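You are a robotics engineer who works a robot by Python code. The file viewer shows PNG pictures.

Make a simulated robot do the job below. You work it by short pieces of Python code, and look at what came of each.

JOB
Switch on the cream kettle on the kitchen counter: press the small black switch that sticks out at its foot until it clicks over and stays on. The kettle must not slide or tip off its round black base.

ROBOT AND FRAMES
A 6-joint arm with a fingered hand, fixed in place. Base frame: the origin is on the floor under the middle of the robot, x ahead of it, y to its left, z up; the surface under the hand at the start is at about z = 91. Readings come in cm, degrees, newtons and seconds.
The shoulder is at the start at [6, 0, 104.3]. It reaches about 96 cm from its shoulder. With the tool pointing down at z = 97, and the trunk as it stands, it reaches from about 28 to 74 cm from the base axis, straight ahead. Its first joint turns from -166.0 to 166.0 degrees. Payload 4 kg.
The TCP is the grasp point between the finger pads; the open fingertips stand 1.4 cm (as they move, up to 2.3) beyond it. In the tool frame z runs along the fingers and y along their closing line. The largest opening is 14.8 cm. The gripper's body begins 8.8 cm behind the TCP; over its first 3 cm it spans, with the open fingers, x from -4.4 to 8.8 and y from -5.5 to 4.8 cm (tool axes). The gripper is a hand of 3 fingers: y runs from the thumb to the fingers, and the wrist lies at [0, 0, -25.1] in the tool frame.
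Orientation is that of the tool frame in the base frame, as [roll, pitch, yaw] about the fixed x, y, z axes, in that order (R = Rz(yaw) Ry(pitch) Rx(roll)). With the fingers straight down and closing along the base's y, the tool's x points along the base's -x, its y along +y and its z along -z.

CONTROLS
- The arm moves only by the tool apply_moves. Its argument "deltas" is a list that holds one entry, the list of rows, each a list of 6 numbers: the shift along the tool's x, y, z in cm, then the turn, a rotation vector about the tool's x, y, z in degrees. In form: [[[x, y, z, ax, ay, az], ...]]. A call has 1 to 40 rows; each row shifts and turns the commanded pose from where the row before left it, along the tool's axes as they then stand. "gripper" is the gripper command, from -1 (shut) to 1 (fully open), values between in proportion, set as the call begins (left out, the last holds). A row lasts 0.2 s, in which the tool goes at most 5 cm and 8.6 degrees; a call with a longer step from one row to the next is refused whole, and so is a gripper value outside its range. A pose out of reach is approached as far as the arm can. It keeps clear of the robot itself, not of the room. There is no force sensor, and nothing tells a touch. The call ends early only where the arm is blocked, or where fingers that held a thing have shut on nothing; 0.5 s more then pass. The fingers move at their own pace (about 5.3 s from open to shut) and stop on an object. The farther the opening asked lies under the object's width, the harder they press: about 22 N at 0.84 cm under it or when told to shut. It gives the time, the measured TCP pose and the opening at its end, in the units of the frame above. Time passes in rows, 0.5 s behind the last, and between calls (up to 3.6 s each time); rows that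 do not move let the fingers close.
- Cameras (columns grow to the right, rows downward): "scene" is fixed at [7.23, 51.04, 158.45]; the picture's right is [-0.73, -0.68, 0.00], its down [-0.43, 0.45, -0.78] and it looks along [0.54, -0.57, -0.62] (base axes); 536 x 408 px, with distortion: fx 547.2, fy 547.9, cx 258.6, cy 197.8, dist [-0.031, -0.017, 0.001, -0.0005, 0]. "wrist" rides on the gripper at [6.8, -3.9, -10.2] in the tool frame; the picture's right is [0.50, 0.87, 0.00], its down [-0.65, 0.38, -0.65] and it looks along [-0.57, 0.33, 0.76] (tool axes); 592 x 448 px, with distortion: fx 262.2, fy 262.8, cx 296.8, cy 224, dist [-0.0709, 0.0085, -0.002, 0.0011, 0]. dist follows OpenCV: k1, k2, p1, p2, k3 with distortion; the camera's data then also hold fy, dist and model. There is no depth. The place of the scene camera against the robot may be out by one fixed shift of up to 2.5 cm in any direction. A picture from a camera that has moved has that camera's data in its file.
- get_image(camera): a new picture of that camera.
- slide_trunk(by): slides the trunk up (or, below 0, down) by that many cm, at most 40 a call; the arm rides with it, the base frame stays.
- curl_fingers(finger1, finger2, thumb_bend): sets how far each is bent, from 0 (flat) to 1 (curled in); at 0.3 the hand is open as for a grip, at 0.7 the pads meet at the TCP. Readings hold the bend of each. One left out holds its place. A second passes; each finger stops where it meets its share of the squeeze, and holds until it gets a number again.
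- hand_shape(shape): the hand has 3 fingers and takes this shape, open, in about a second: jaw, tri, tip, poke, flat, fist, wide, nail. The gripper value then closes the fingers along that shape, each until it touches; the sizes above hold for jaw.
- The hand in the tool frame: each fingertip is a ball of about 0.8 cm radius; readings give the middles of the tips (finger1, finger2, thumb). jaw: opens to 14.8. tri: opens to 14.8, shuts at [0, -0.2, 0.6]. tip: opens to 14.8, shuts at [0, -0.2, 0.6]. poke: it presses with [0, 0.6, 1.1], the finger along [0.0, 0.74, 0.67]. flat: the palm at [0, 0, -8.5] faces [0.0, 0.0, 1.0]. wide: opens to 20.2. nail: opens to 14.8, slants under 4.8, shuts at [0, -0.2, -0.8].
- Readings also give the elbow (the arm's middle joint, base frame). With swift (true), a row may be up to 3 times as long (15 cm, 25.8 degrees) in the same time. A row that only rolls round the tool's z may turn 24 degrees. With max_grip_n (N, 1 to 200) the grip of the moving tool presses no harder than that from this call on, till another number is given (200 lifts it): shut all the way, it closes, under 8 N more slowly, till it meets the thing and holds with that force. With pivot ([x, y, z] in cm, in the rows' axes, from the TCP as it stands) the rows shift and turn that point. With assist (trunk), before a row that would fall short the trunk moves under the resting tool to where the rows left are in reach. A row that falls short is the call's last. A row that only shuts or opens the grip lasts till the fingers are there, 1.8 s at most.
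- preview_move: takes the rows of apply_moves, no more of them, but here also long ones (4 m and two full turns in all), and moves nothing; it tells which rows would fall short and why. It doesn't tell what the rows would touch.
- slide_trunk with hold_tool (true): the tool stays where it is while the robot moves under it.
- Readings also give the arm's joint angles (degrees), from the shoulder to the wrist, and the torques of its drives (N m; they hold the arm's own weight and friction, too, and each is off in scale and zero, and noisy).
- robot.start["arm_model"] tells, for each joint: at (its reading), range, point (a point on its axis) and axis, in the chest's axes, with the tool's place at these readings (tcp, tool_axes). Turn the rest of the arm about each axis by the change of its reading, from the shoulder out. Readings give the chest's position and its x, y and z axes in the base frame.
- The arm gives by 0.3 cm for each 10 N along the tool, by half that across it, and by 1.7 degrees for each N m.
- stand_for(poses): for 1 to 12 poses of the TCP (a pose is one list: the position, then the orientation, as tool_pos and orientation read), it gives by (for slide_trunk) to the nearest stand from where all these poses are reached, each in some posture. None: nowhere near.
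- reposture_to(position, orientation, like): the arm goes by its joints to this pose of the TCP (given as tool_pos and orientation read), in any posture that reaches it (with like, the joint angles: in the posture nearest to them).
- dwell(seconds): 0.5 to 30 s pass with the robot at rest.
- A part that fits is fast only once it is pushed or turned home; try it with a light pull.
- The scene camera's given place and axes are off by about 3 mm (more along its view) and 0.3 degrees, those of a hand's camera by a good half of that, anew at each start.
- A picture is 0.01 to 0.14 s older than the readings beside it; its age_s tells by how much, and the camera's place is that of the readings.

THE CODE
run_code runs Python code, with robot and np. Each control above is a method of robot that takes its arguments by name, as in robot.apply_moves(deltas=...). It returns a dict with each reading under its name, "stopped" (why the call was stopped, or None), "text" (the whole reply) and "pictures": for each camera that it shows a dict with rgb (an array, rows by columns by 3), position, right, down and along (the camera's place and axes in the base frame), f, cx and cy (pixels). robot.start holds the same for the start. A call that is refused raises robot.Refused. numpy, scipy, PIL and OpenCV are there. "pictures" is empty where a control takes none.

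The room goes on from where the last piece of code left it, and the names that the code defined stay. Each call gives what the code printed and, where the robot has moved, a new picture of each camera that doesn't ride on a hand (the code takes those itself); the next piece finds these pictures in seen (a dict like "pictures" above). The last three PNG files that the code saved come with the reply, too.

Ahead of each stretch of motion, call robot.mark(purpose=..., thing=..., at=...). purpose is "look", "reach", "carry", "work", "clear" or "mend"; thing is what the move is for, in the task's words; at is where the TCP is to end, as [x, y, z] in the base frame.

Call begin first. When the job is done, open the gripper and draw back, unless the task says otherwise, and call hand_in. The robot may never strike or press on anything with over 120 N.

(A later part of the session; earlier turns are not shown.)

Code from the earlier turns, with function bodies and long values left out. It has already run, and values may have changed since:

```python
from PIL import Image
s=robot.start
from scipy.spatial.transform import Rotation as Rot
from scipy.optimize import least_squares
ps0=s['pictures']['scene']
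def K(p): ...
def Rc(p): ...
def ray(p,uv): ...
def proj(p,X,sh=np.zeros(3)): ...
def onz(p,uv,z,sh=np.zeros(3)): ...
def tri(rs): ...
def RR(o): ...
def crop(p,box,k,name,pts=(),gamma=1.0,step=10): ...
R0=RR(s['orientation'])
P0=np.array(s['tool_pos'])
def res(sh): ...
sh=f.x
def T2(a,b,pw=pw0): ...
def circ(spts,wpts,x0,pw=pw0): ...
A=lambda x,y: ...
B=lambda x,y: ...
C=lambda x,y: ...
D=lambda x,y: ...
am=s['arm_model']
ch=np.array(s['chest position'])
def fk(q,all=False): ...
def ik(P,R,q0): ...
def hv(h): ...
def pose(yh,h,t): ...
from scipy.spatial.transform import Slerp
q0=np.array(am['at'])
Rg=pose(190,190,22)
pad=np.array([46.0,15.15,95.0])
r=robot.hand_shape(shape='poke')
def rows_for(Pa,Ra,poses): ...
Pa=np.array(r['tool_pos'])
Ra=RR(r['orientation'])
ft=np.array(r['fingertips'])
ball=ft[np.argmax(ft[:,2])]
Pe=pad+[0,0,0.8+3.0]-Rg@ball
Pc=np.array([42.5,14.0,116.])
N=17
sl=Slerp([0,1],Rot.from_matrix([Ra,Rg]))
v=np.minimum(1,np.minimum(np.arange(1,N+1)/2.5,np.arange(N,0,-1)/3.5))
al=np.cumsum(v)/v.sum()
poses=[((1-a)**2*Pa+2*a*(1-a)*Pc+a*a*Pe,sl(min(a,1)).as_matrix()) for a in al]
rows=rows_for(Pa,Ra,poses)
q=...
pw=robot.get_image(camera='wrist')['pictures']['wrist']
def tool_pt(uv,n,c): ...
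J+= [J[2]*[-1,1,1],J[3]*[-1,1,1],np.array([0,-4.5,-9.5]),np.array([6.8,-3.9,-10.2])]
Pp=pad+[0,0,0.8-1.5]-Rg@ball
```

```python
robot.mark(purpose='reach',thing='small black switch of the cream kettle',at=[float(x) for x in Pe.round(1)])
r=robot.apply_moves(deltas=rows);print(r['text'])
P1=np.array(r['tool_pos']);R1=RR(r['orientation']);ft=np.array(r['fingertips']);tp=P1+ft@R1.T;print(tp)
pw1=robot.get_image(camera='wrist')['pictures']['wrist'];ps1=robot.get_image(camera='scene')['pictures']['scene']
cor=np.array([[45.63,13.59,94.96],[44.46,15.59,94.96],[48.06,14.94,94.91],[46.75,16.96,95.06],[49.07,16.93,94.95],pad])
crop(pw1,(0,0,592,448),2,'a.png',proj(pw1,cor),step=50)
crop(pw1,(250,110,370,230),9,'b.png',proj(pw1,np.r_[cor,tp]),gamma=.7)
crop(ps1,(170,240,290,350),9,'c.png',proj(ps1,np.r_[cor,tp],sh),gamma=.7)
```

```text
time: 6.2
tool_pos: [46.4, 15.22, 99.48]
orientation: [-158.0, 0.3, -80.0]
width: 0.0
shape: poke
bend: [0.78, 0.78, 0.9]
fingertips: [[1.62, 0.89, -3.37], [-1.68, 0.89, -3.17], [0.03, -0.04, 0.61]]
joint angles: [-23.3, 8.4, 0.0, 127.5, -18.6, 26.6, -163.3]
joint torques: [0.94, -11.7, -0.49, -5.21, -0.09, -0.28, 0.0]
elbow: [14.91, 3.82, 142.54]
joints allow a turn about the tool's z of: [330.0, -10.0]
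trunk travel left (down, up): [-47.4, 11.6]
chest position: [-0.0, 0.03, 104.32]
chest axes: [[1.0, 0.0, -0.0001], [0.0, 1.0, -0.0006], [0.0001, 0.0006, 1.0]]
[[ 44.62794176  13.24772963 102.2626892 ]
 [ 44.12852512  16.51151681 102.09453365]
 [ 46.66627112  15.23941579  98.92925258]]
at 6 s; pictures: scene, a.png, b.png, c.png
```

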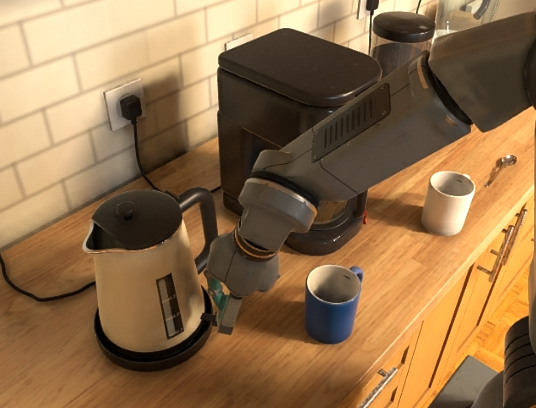

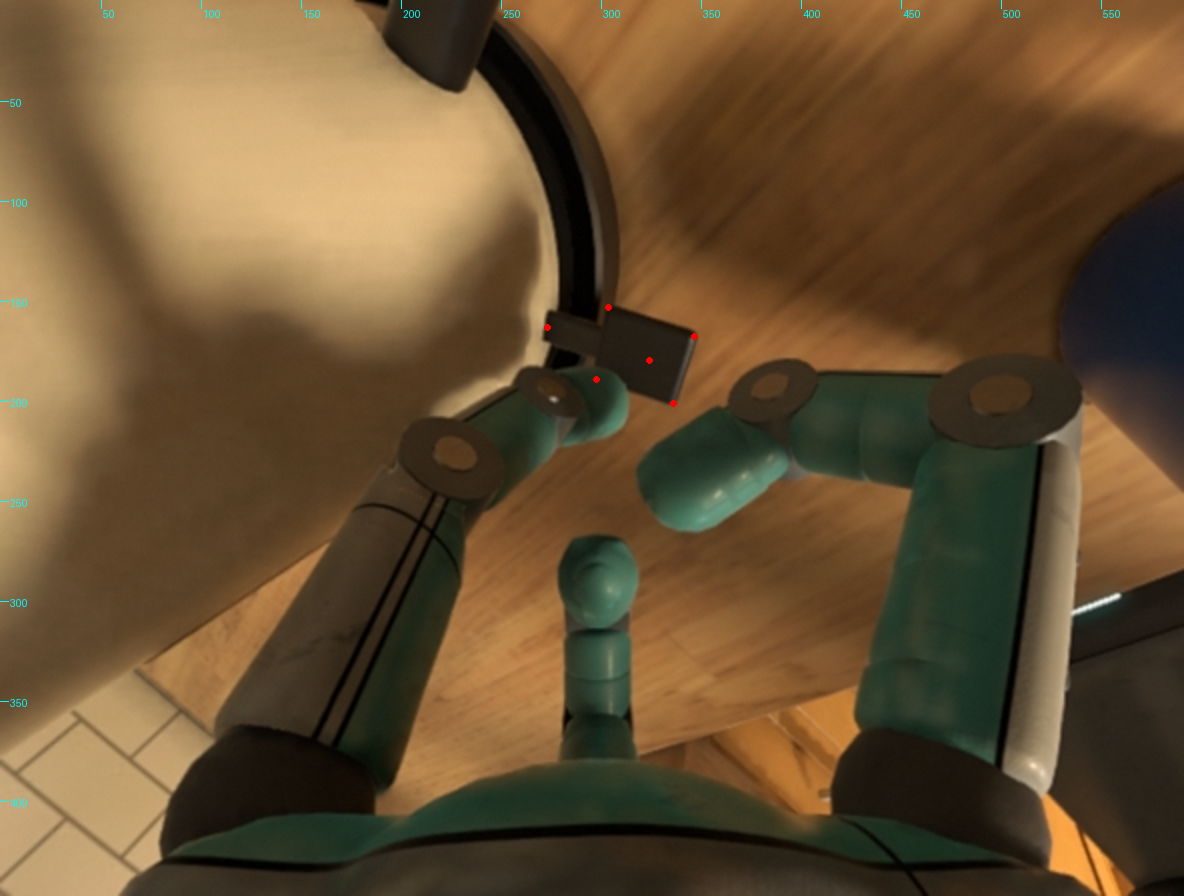

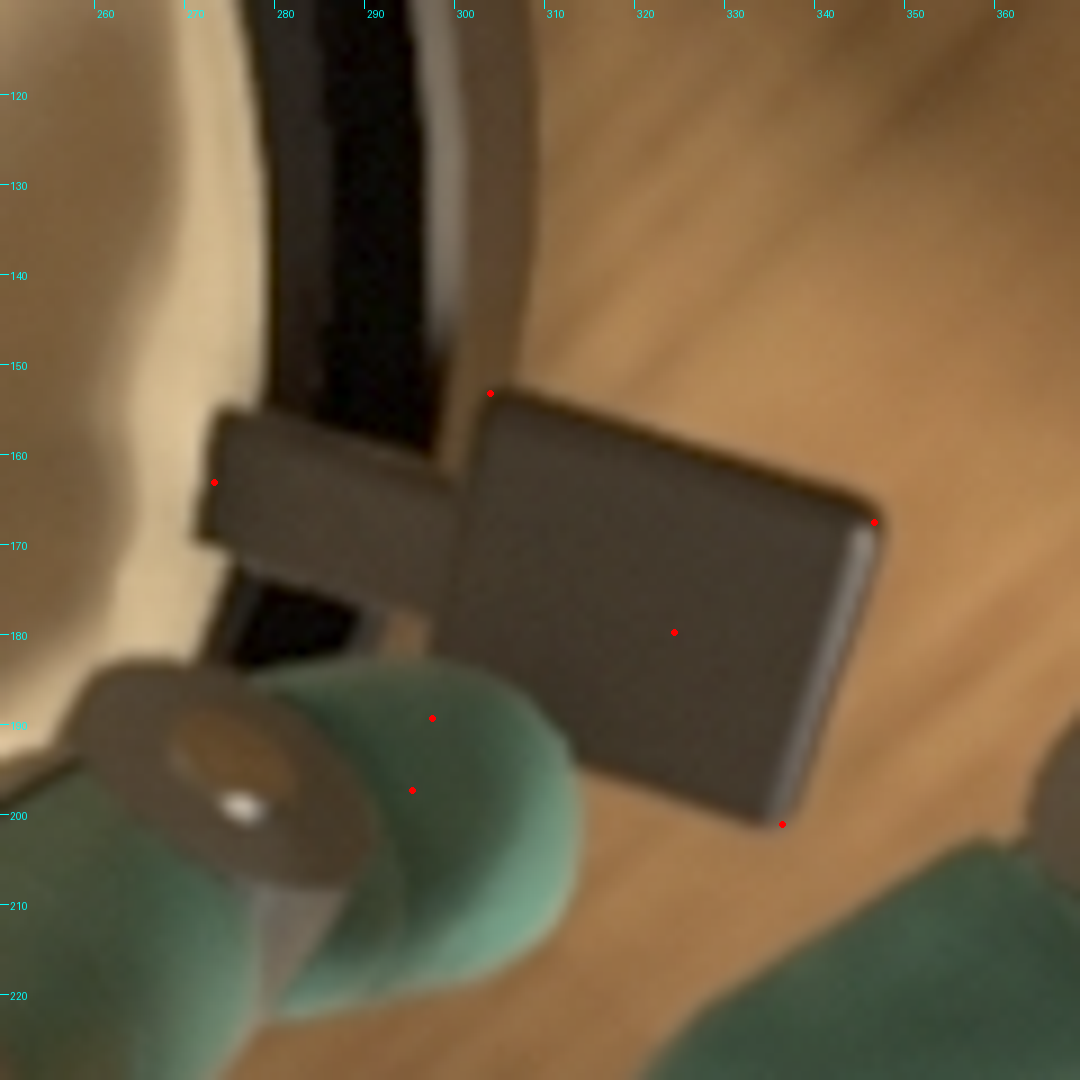

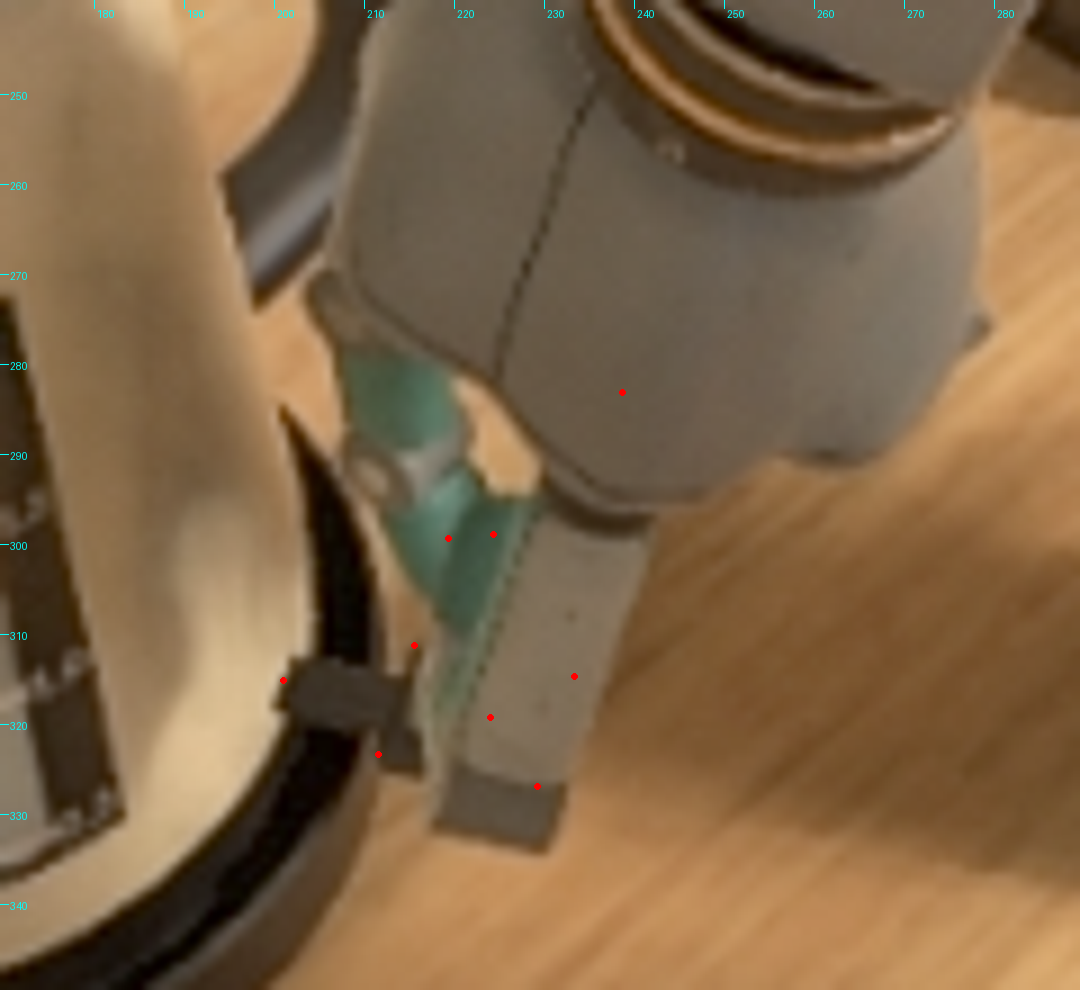

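```python
Pcmd,Rcmd=Pe.copy(),Rg.copy()
def go(offs):
    global Pcmd
    ps=[(Pcmd+np.array(o,float),Rcmd) for o in offs]
    r=robot.apply_moves(deltas=rows_for(Pcmd,Rcmd,ps));Pcmd=ps[-1][0];return r
def look(r):
    P=np.array(r['tool_pos']);R=RR(r['orientation']);tp=P+np.array(r['fingertips'])@R.T;print(r['text']);print('cmd',Pcmd,'tip',tp[2])
    pw=robot.get_image(camera='wrist')['pictures']['wrist'];ps=robot.get_image(camera='scene')['pictures']['scene']
    crop(pw,(0,0,592,448),2,'a.png',proj(pw,cor),step=50)
    crop(pw,(200,130,360,270),7,'b.png',proj(pw,cor),gamma=.7)
    crop(ps,(170,260,270,360),10,'c.png',proj(ps,cor,sh),gamma=.7)
    return pw,ps
offs=[[-.2,0,-.6],[-.45,0,-1.5],[-.55,0,-2.3],[-.55,0,-2.8],[-.55,0,-3.15],[-.55,0,-3.45],[-.55,0,-3.75],[-.55,0,-4.0]]
robot.mark(purpose='work',thing='small black switch of the cream kettle',at=[float(x) for x in (Pcmd+offs[-1]).round(1)])
r=go(offs);pw2,ps2=look(r)
```

```text
time: 8.1
tool_pos: [45.75, 15.26, 95.69]
orientation: [-158.0, 0.3, -80.0]
width: 0.0
shape: poke
bend: [0.78, 0.78, 0.9]
fingertips: [[1.62, 0.89, -3.37], [-1.68, 0.89, -3.17], [0.03, -0.04, 0.61]]
joint angles: [-23.7, 12.0, 0.0, 131.7, -22.5, 18.0, -154.3]
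joint torques: [0.15, -11.11, -0.34, -4.37, -0.25, -0.4, 0.06]
elbow: [16.61, 5.03, 142.14]
joints allow a turn about the tool's z of: [330.0, -20.0]
trunk travel left (down, up): [-47.4, 11.6]
chest position: [-0.0, 0.04, 104.32]
chest axes: [[1.0, 0.0, -0.0001], [0.0, 1.0, -0.0007], [0.0001, 0.0007, 1.0]]
cmd [45.70058864 15.24495687 95.456421  ] tip [46.01627112 15.27941579 95.13925258]
at 8 s; pictures: scene, a.png, b.png, c.png
```

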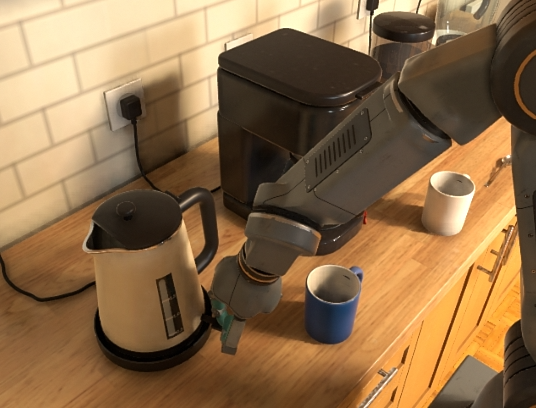

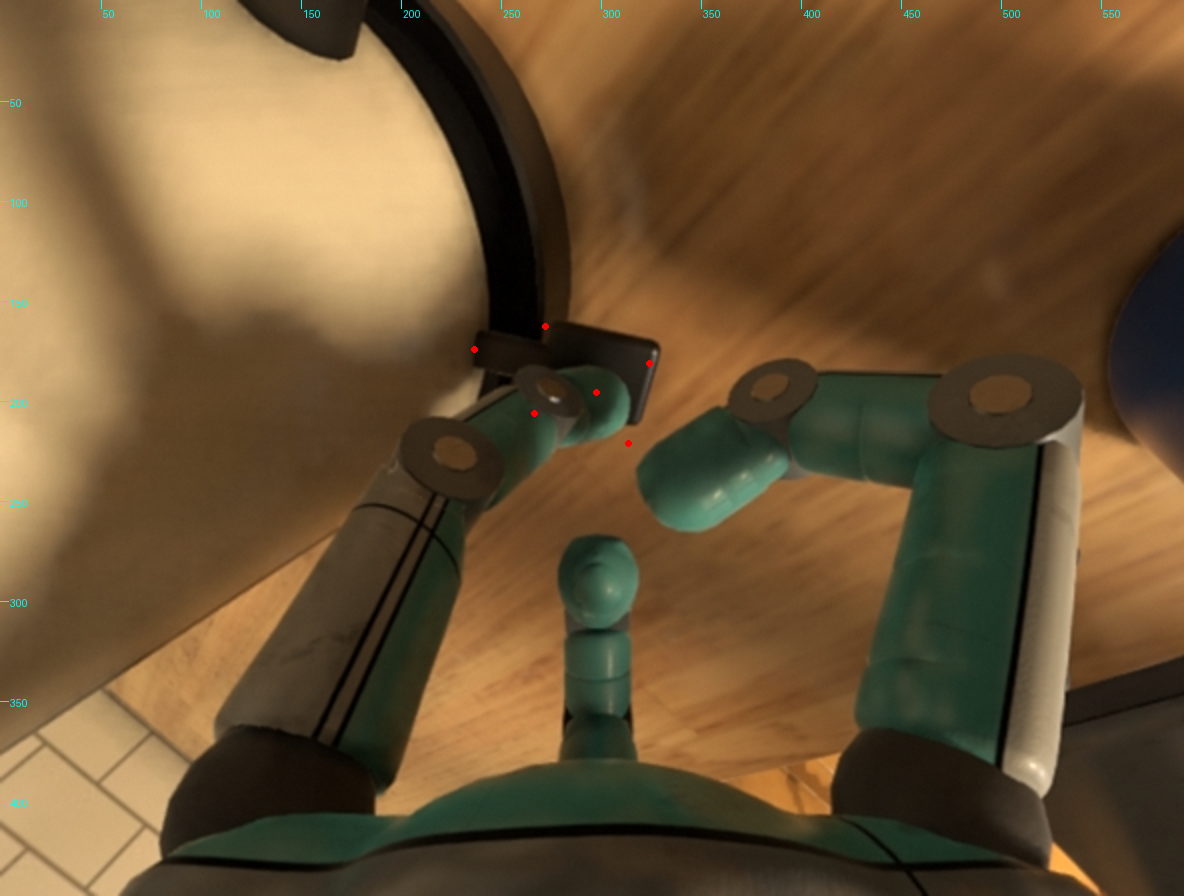

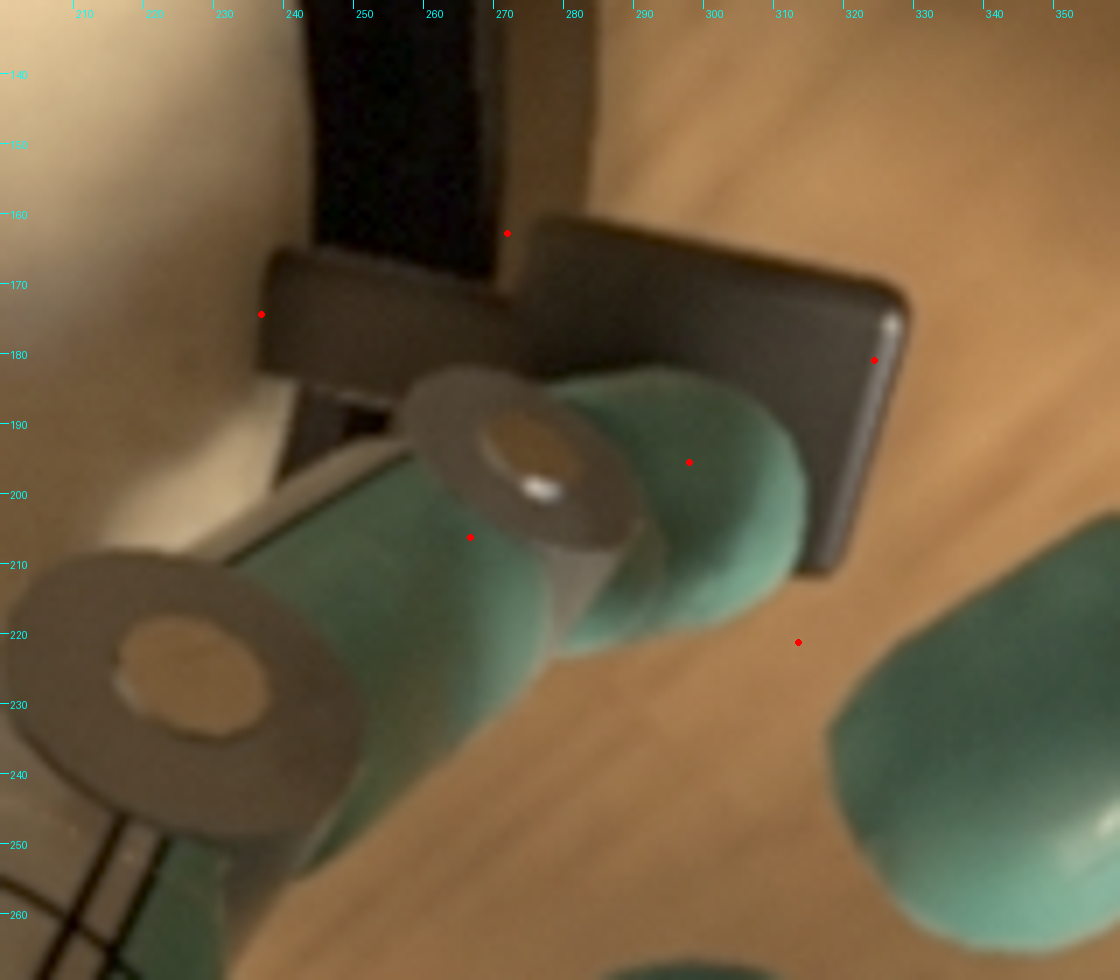

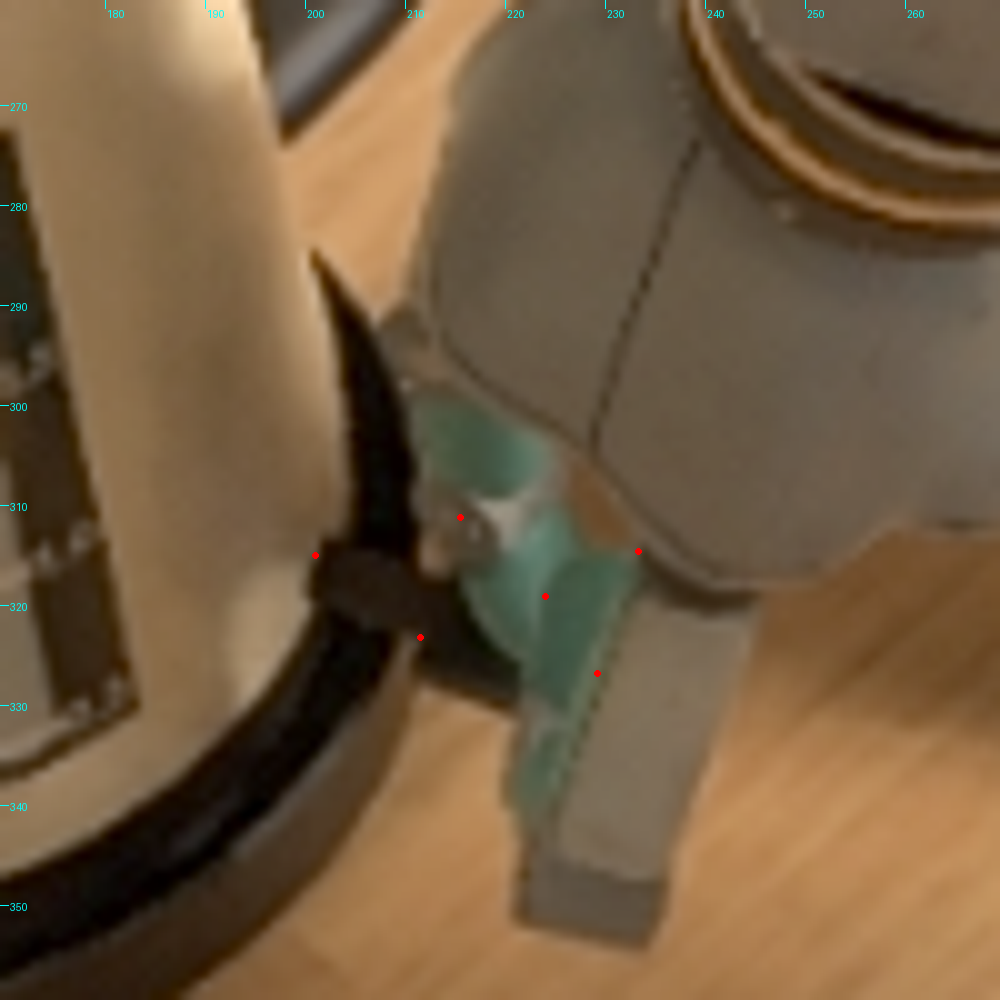

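```python
u=np.array([-0.865,-0.501,0]);ax=np.cross([0,0,1],u);hinge=np.array([49.07,16.93,94.9])-0.2*u
def lever(a): return hinge+Rot.from_rotvec(ax*np.radians(a)).apply(cor-hinge)
for a in (0,8,10,12,14,16,18,20): print(a,proj(pw2,lever(a))[:3].round(1).tolist(),proj(ps2,lever(a),sh)[3].round(1),lever(a)[5].round(2))
print(proj(pw1,cor)[:3])
```

```text
0 [[324.4, 181.1], [313.6, 221.2], [272.0, 162.8]] [211.5 323.3] [46.   15.15 95.  ]
8 [[326.9, 176.3], [316.4, 215.3], [274.0, 161.1]] [211.7 324.6] [46.02 15.16 94.48]
10 [[327.2, 175.1], [316.7, 213.8], [274.4, 160.7]] [211.6 325. ] [46.03 15.17 94.35]
12 [[327.4, 173.9], [317.0, 212.3], [274.7, 160.2]] [211.6 325.3] [46.05 15.18 94.22]
14 [[327.5, 172.7], [317.2, 210.8], [274.9, 159.8]] [211.6 325.6] [46.08 15.19 94.09]
16 [[327.4, 171.5], [317.3, 209.3], [275.2, 159.3]] [211.5 325.9] [46.1  15.21 93.96]
18 [[327.3, 170.3], [317.2, 207.8], [275.3, 158.8]] [211.4 326.2] [46.13 15.23 93.84]
20 [[327.0, 169.1], [317.1, 206.4], [275.4, 158.4]] [211.3 326.5] [46.17 15.25 93.71]
[[346.70068983 167.57044823]
 [336.40866206 201.08609524]
 [303.96903947 153.2287948 ]]
at 8 s; pictures: none, as the robot has not moved
```

```python
offs=[[0.02,0,-.15],[0.04,0,-.3]]
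robot.mark(purpose='work',thing='small black switch of the cream kettle',at=[float(x) for x in (Pcmd+offs[-1]).round(1)])
r=go(offs);pw3,ps3=look(r)
for a in (10,12,14,16,18,20,22): print(a,proj(pw3,lever(a))[:3].round(1).tolist(),lever(a)[5].round(2))
```

```text
time: 8.7
tool_pos: [45.78, 15.21, 95.41]
orientation: [-158.0, 0.3, -79.8]
width: 0.0
shape: poke
bend: [0.78, 0.78, 0.9]
fingertips: [[1.62, 0.89, -3.37], [-1.68, 0.89, -3.17], [-0.05, 0.08, 0.63]]
joint angles: [-23.7, 12.2, 0.0, 131.9, -22.8, 17.4, -153.7]
joint torques: [0.7, -8.43, -0.63, -3.24, -0.13, 0.12, 0.06]
elbow: [16.88, 4.69, 141.87]
joints allow a turn about the tool's z of: [320.0, -20.0]
trunk travel left (down, up): [-47.4, 11.6]
chest position: [-0.03, 0.03, 104.34]
chest axes: [[1.0, 0.0, 0.0002], [0.0, 1.0, -0.0006], [-0.0002, 0.0006, 1.0]]
cmd [45.74058864 15.24495687 95.156421  ] tip [45.92984635 15.29103084 94.79617586]
10 [[327.8, 180.0], [317.2, 218.5], [274.7, 165.3]] [46.03 15.17 94.35]
12 [[328.0, 178.7], [317.5, 216.9], [275.0, 164.8]] [46.05 15.18 94.22]
14 [[328.1, 177.4], [317.7, 215.4], [275.3, 164.3]] [46.08 15.19 94.09]
16 [[328.1, 176.2], [317.7, 213.9], [275.5, 163.8]] [46.1  15.21 93.96]
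18 [[327.9, 174.9], [317.7, 212.3], [275.7, 163.3]] [46.13 15.23 93.84]
20 [[327.7, 173.7], [317.6, 210.8], [275.8, 162.8]] [46.17 15.25 93.71]
22 [[327.3, 172.4], [317.3, 209.3], [275.9, 162.3]] [46.2  15.27 93.59]
at 9 s; pictures: scene, a.png, b.png, c.png
```

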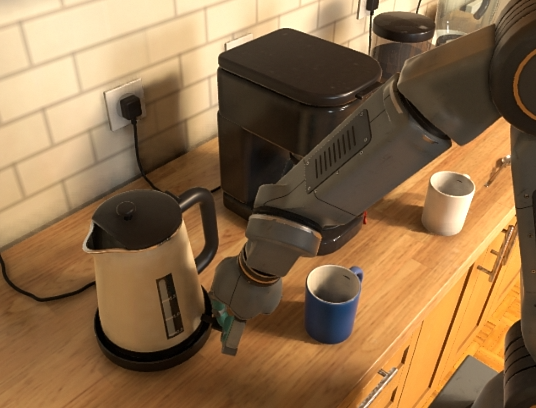

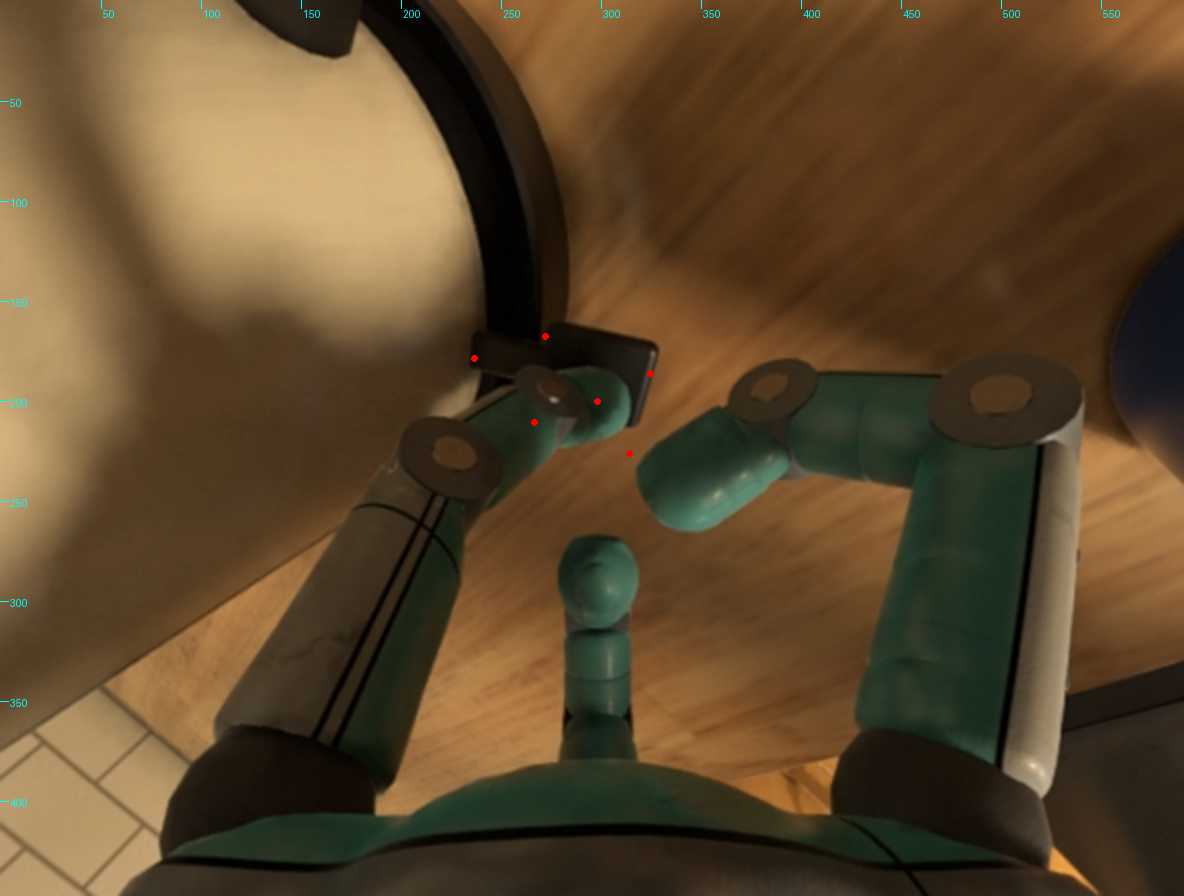

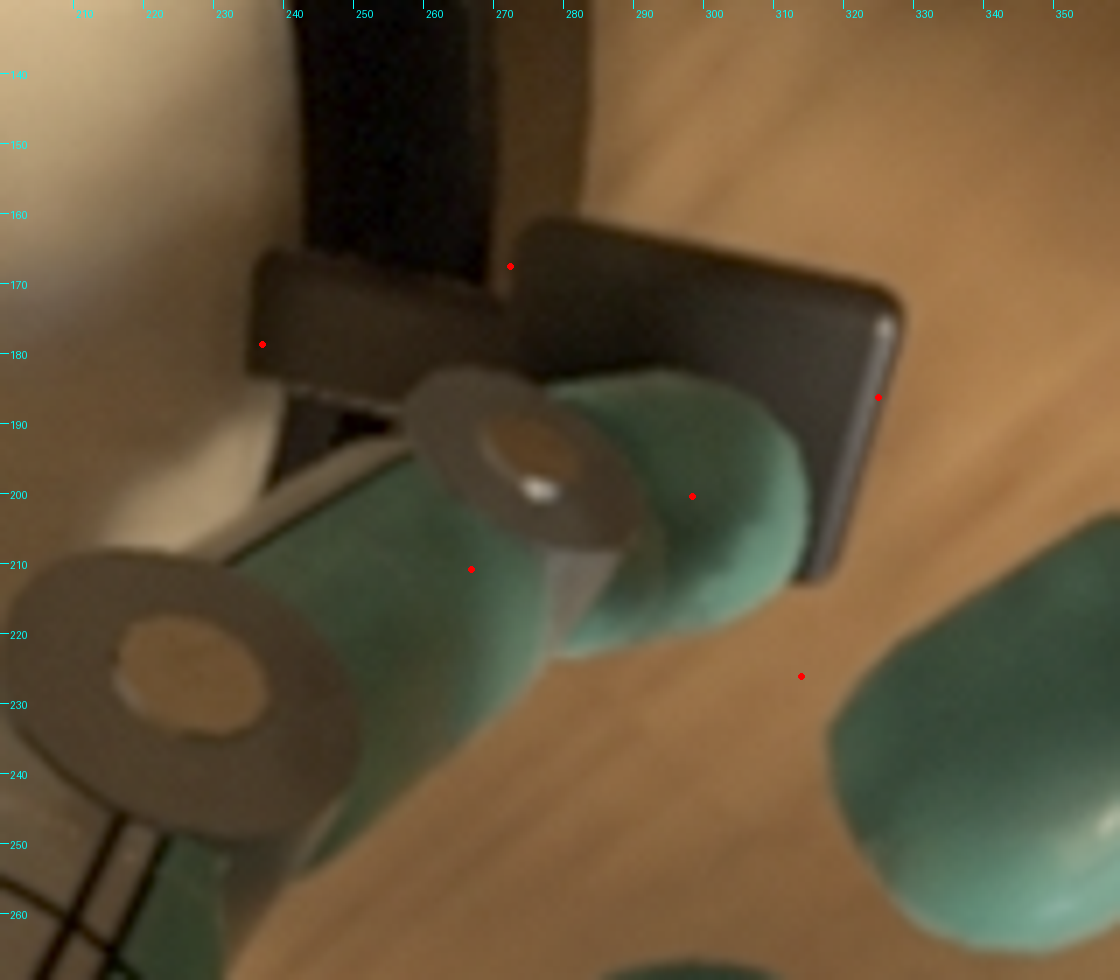

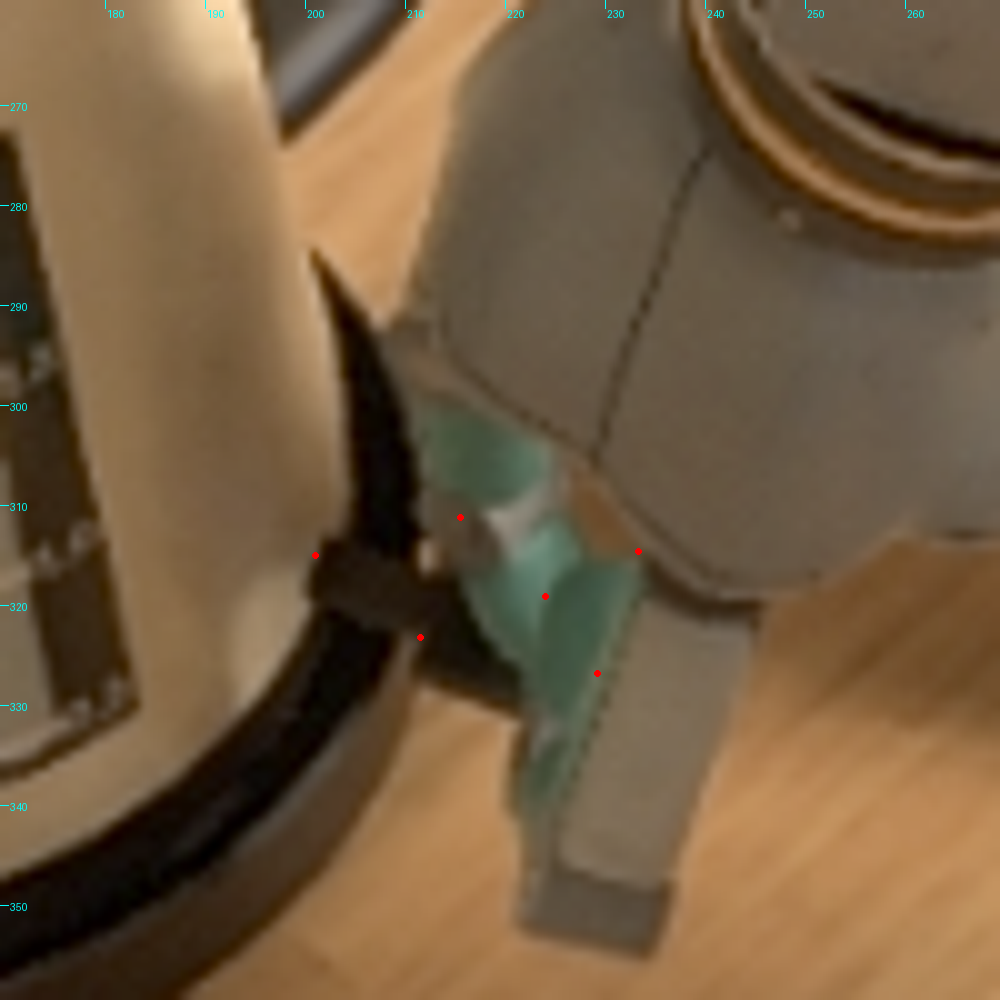

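```python
offs=[[0,0,.5],[-.1,0,1.6],[-.4,-.1,3.2],[-.8,-.2,4.8]]
robot.mark(purpose='clear',thing='small black switch of the cream kettle',at=[float(x) for x in (Pcmd+offs[-1]).round(1)])
r=go(offs);pw4,ps4=look(r)
for a in (0,10,12,14,16): print(a,proj(pw4,lever(a))[:3].round(1).tolist())
```

```text
time: 9.9
tool_pos: [44.97, 15.02, 100.22]
orientation: [-158.1, 0.3, -79.9]
width: 0.0
shape: poke
bend: [0.78, 0.78, 0.9]
fingertips: [[1.62, 0.89, -3.37], [-1.68, 0.89, -3.17], [-0.01, -0.02, 0.6]]
joint angles: [-23.8, 6.0, 0.0, 129.1, -18.9, 27.7, -163.1]
joint torques: [-0.12, -10.78, -0.14, -5.56, -0.25, -0.3, 0.06]
elbow: [13.09, 3.27, 143.0]
joints allow a turn about the tool's z of: [330.0, -10.0]
trunk travel left (down, up): [-47.4, 11.6]
chest position: [-0.01, 0.03, 104.32]
chest axes: [[1.0, 0.0, 0.0], [0.0, 1.0, -0.0006], [0.0, 0.0006, 1.0]]
cmd [44.94058864 15.04495687 99.956421  ] tip [45.20633578 15.07517616 99.67081789]
0 [[331.0, 152.1], [322.2, 185.4], [290.5, 138.9]]
10 [[332.9, 148.7], [324.3, 180.9], [291.9, 137.7]]
12 [[333.0, 148.0], [324.4, 179.9], [292.1, 137.4]]
14 [[333.0, 147.3], [324.5, 179.0], [292.3, 137.2]]
16 [[332.9, 146.5], [324.5, 178.1], [292.4, 136.9]]
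at 10 s; pictures: scene, a.png, b.png, c.png
```

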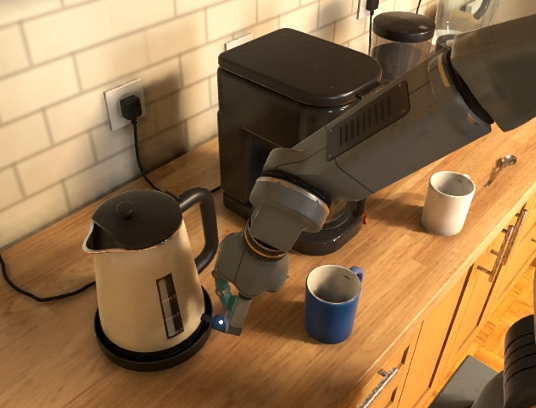

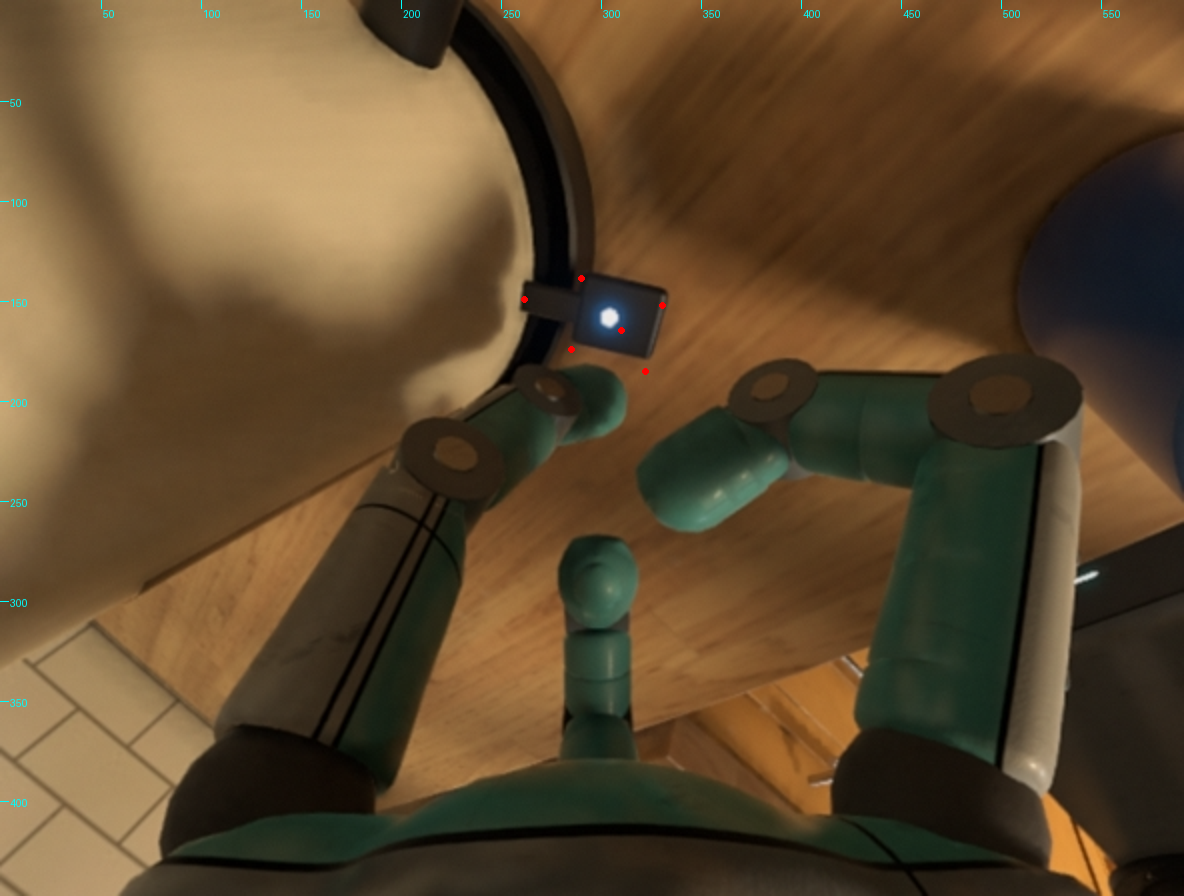

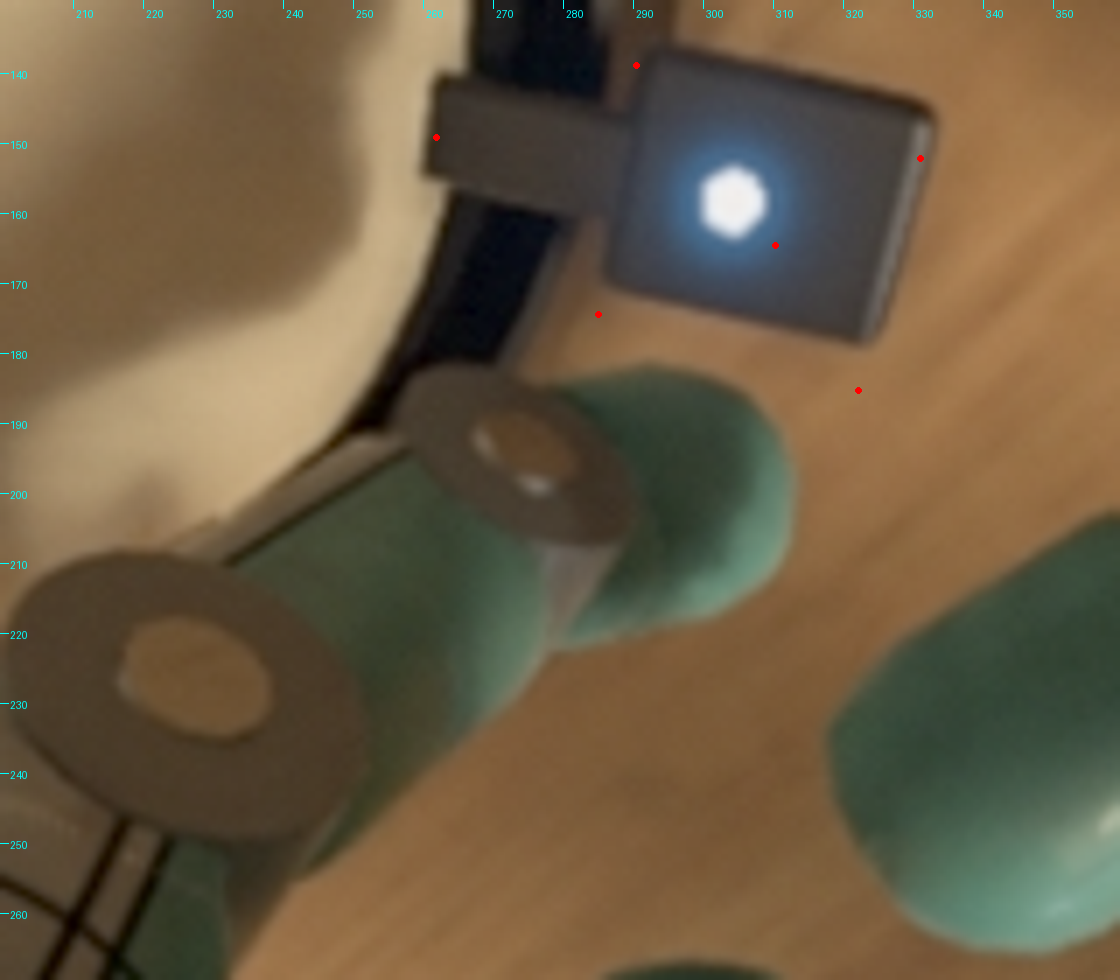

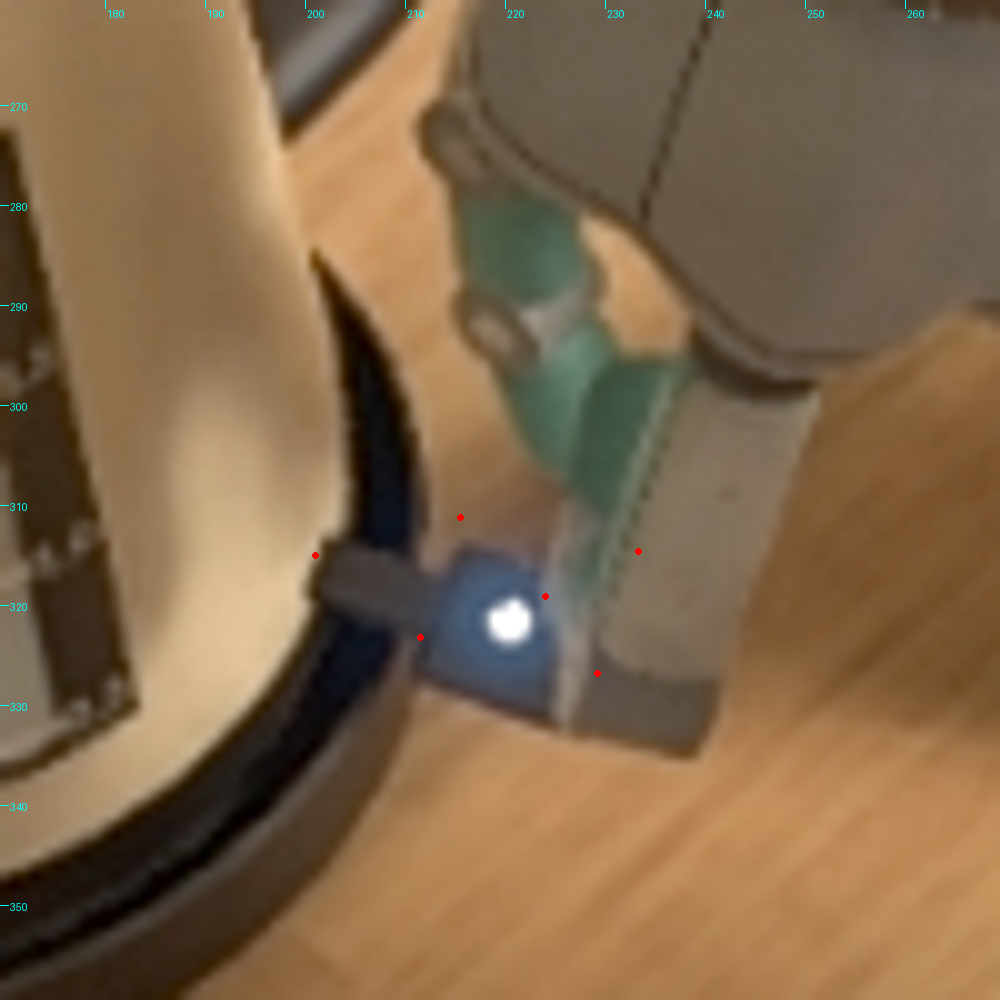

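```python
Pf=np.array([37.5,11.0,115.]);Rf=pose(175,190,18)
sl=Slerp([0,1],Rot.from_matrix([Rcmd,Rf]));Pc=Pcmd+[-1.5,-.5,8]
poses=[((1-a)**2*Pcmd+2*a*(1-a)*Pc+a*a*Pf,sl(a).as_matrix()) for a in (.1,.26,.44,.62,.79,.92,1)]
rows=rows_for(Pcmd,Rcmd,poses)
q=np.array(r['joint angles']);qs=[]
for P,R in poses: q,e=ik(P,R,q);qs.append(q)
print(np.round(qs));pv=robot.preview_move(deltas=rows)['text'];print(pv)
if 'every row is in reach' in pv and np.min(np.array(qs)[:,6])>-170:
    robot.mark(purpose='clear',thing='cream kettle',at=Pf.tolist())
    r=robot.apply_moves(deltas=rows);print(r['stopped'],r['tool_pos'])
    r=robot.hand_shape(shape='jaw');print(r['text'])
    ps5=robot.get_image(camera='scene')['pictures']['scene']
    Image.fromarray(np.concatenate([ps0['rgb'][170:390,70:380],ps5['rgb'][170:390,70:380]],0)).resize((930,1320),Image.BICUBIC).save('cmp.png')
```

```text
[[ -24.    5.    0.  128.  -20.   31. -163.]
 [ -24.    2.    0.  126.  -19.   38. -164.]
 [ -24.   -2.   -0.  124.  -20.   45. -166.]
 [ -24.   -5.   -0.  122.  -20.   52. -167.]
 [ -23.   -9.   -0.  120.  -21.   59. -168.]
 [ -23.  -12.   -0.  119.  -22.   64. -169.]
 [ -22.  -13.   -0.  118.  -23.   67. -169.]]
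every row is in reach
fingertips at the last pose, as now bent (base frame): [[35.6, 9.2, 117.9], [35.8, 12.5, 118.0], [37.7, 10.9, 114.6]]
None [37.34, 11.13, 115.23]
time: 12.8
tool_pos: [37.35, 11.14, 115.2]
orientation: [-162.7, 4.7, -94.0]
width: 14.68
shape: jaw
bend: [0.31, 0.31, 0.3]
fingertips: [[7.0, 3.99, 0.61], [-7.0, 4.02, 0.63], [0.01, -7.83, 0.81]]
joint angles: [-22.2, -13.3, 0.0, 117.9, -22.9, 68.1, -170.0]
joint torques: [0.56, -4.77, -0.4, -6.74, -0.19, -0.27, 0.06]
elbow: [0.92, -2.1, 143.44]
trunk travel left (down, up): [-47.4, 11.6]
chest position: [-0.04, 0.02, 104.32]
chest axes: [[1.0, 0.0, 0.0003], [0.0, 1.0, -0.0005], [-0.0003, 0.0005, 1.0]]
at 13 s; pictures: scene, cmp.png
```

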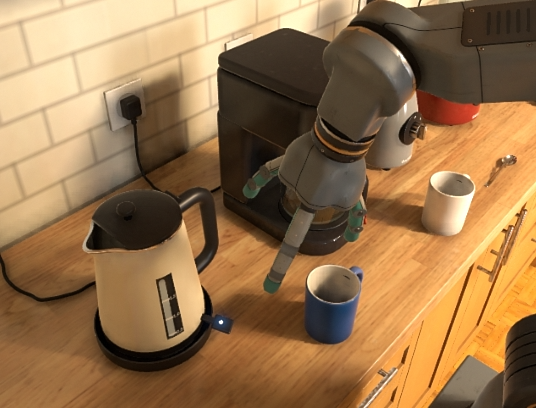

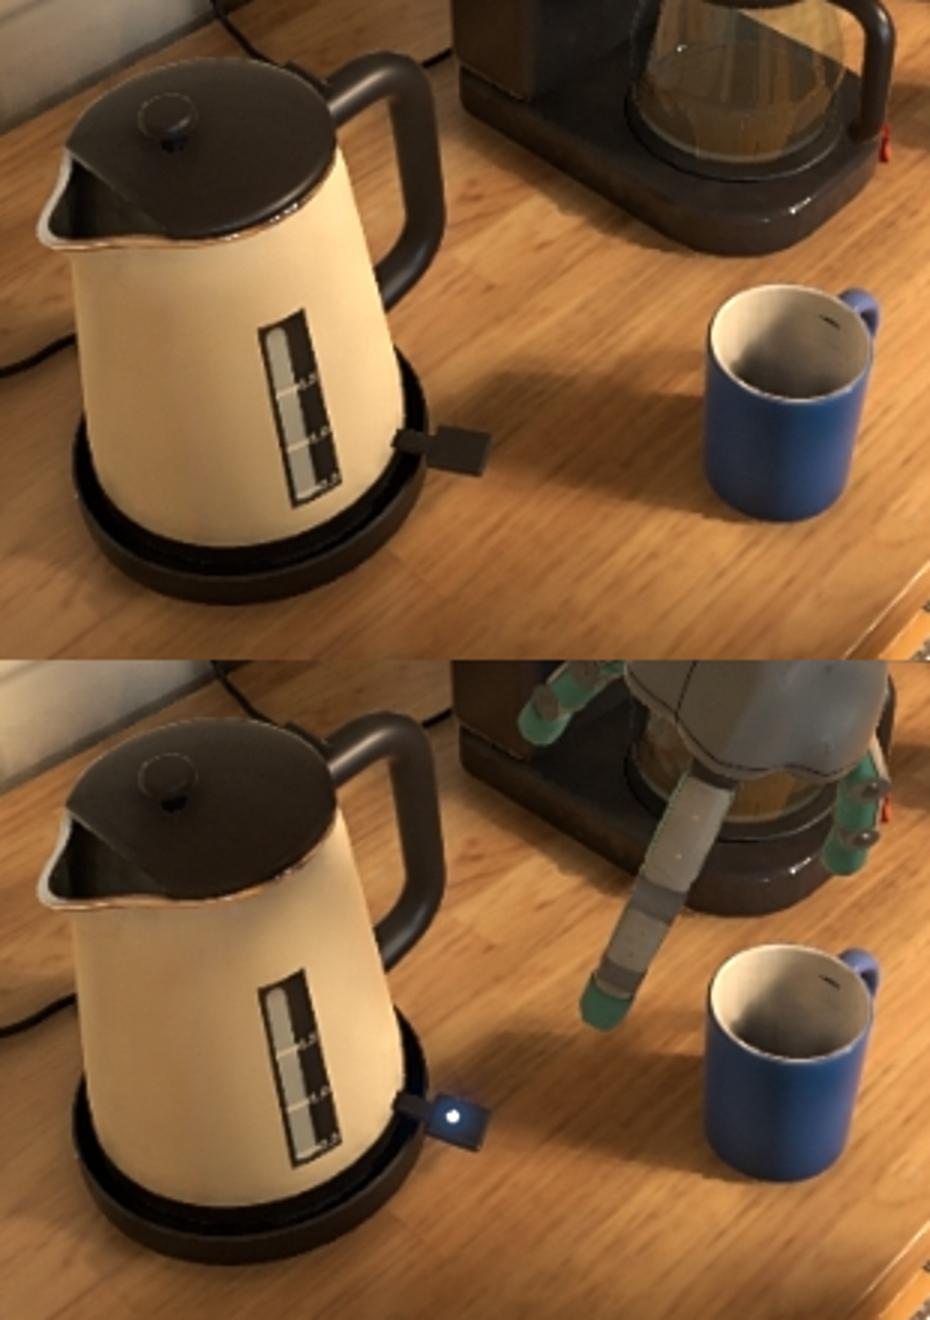

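Request:
hand_in()

```text
Handed in.
```

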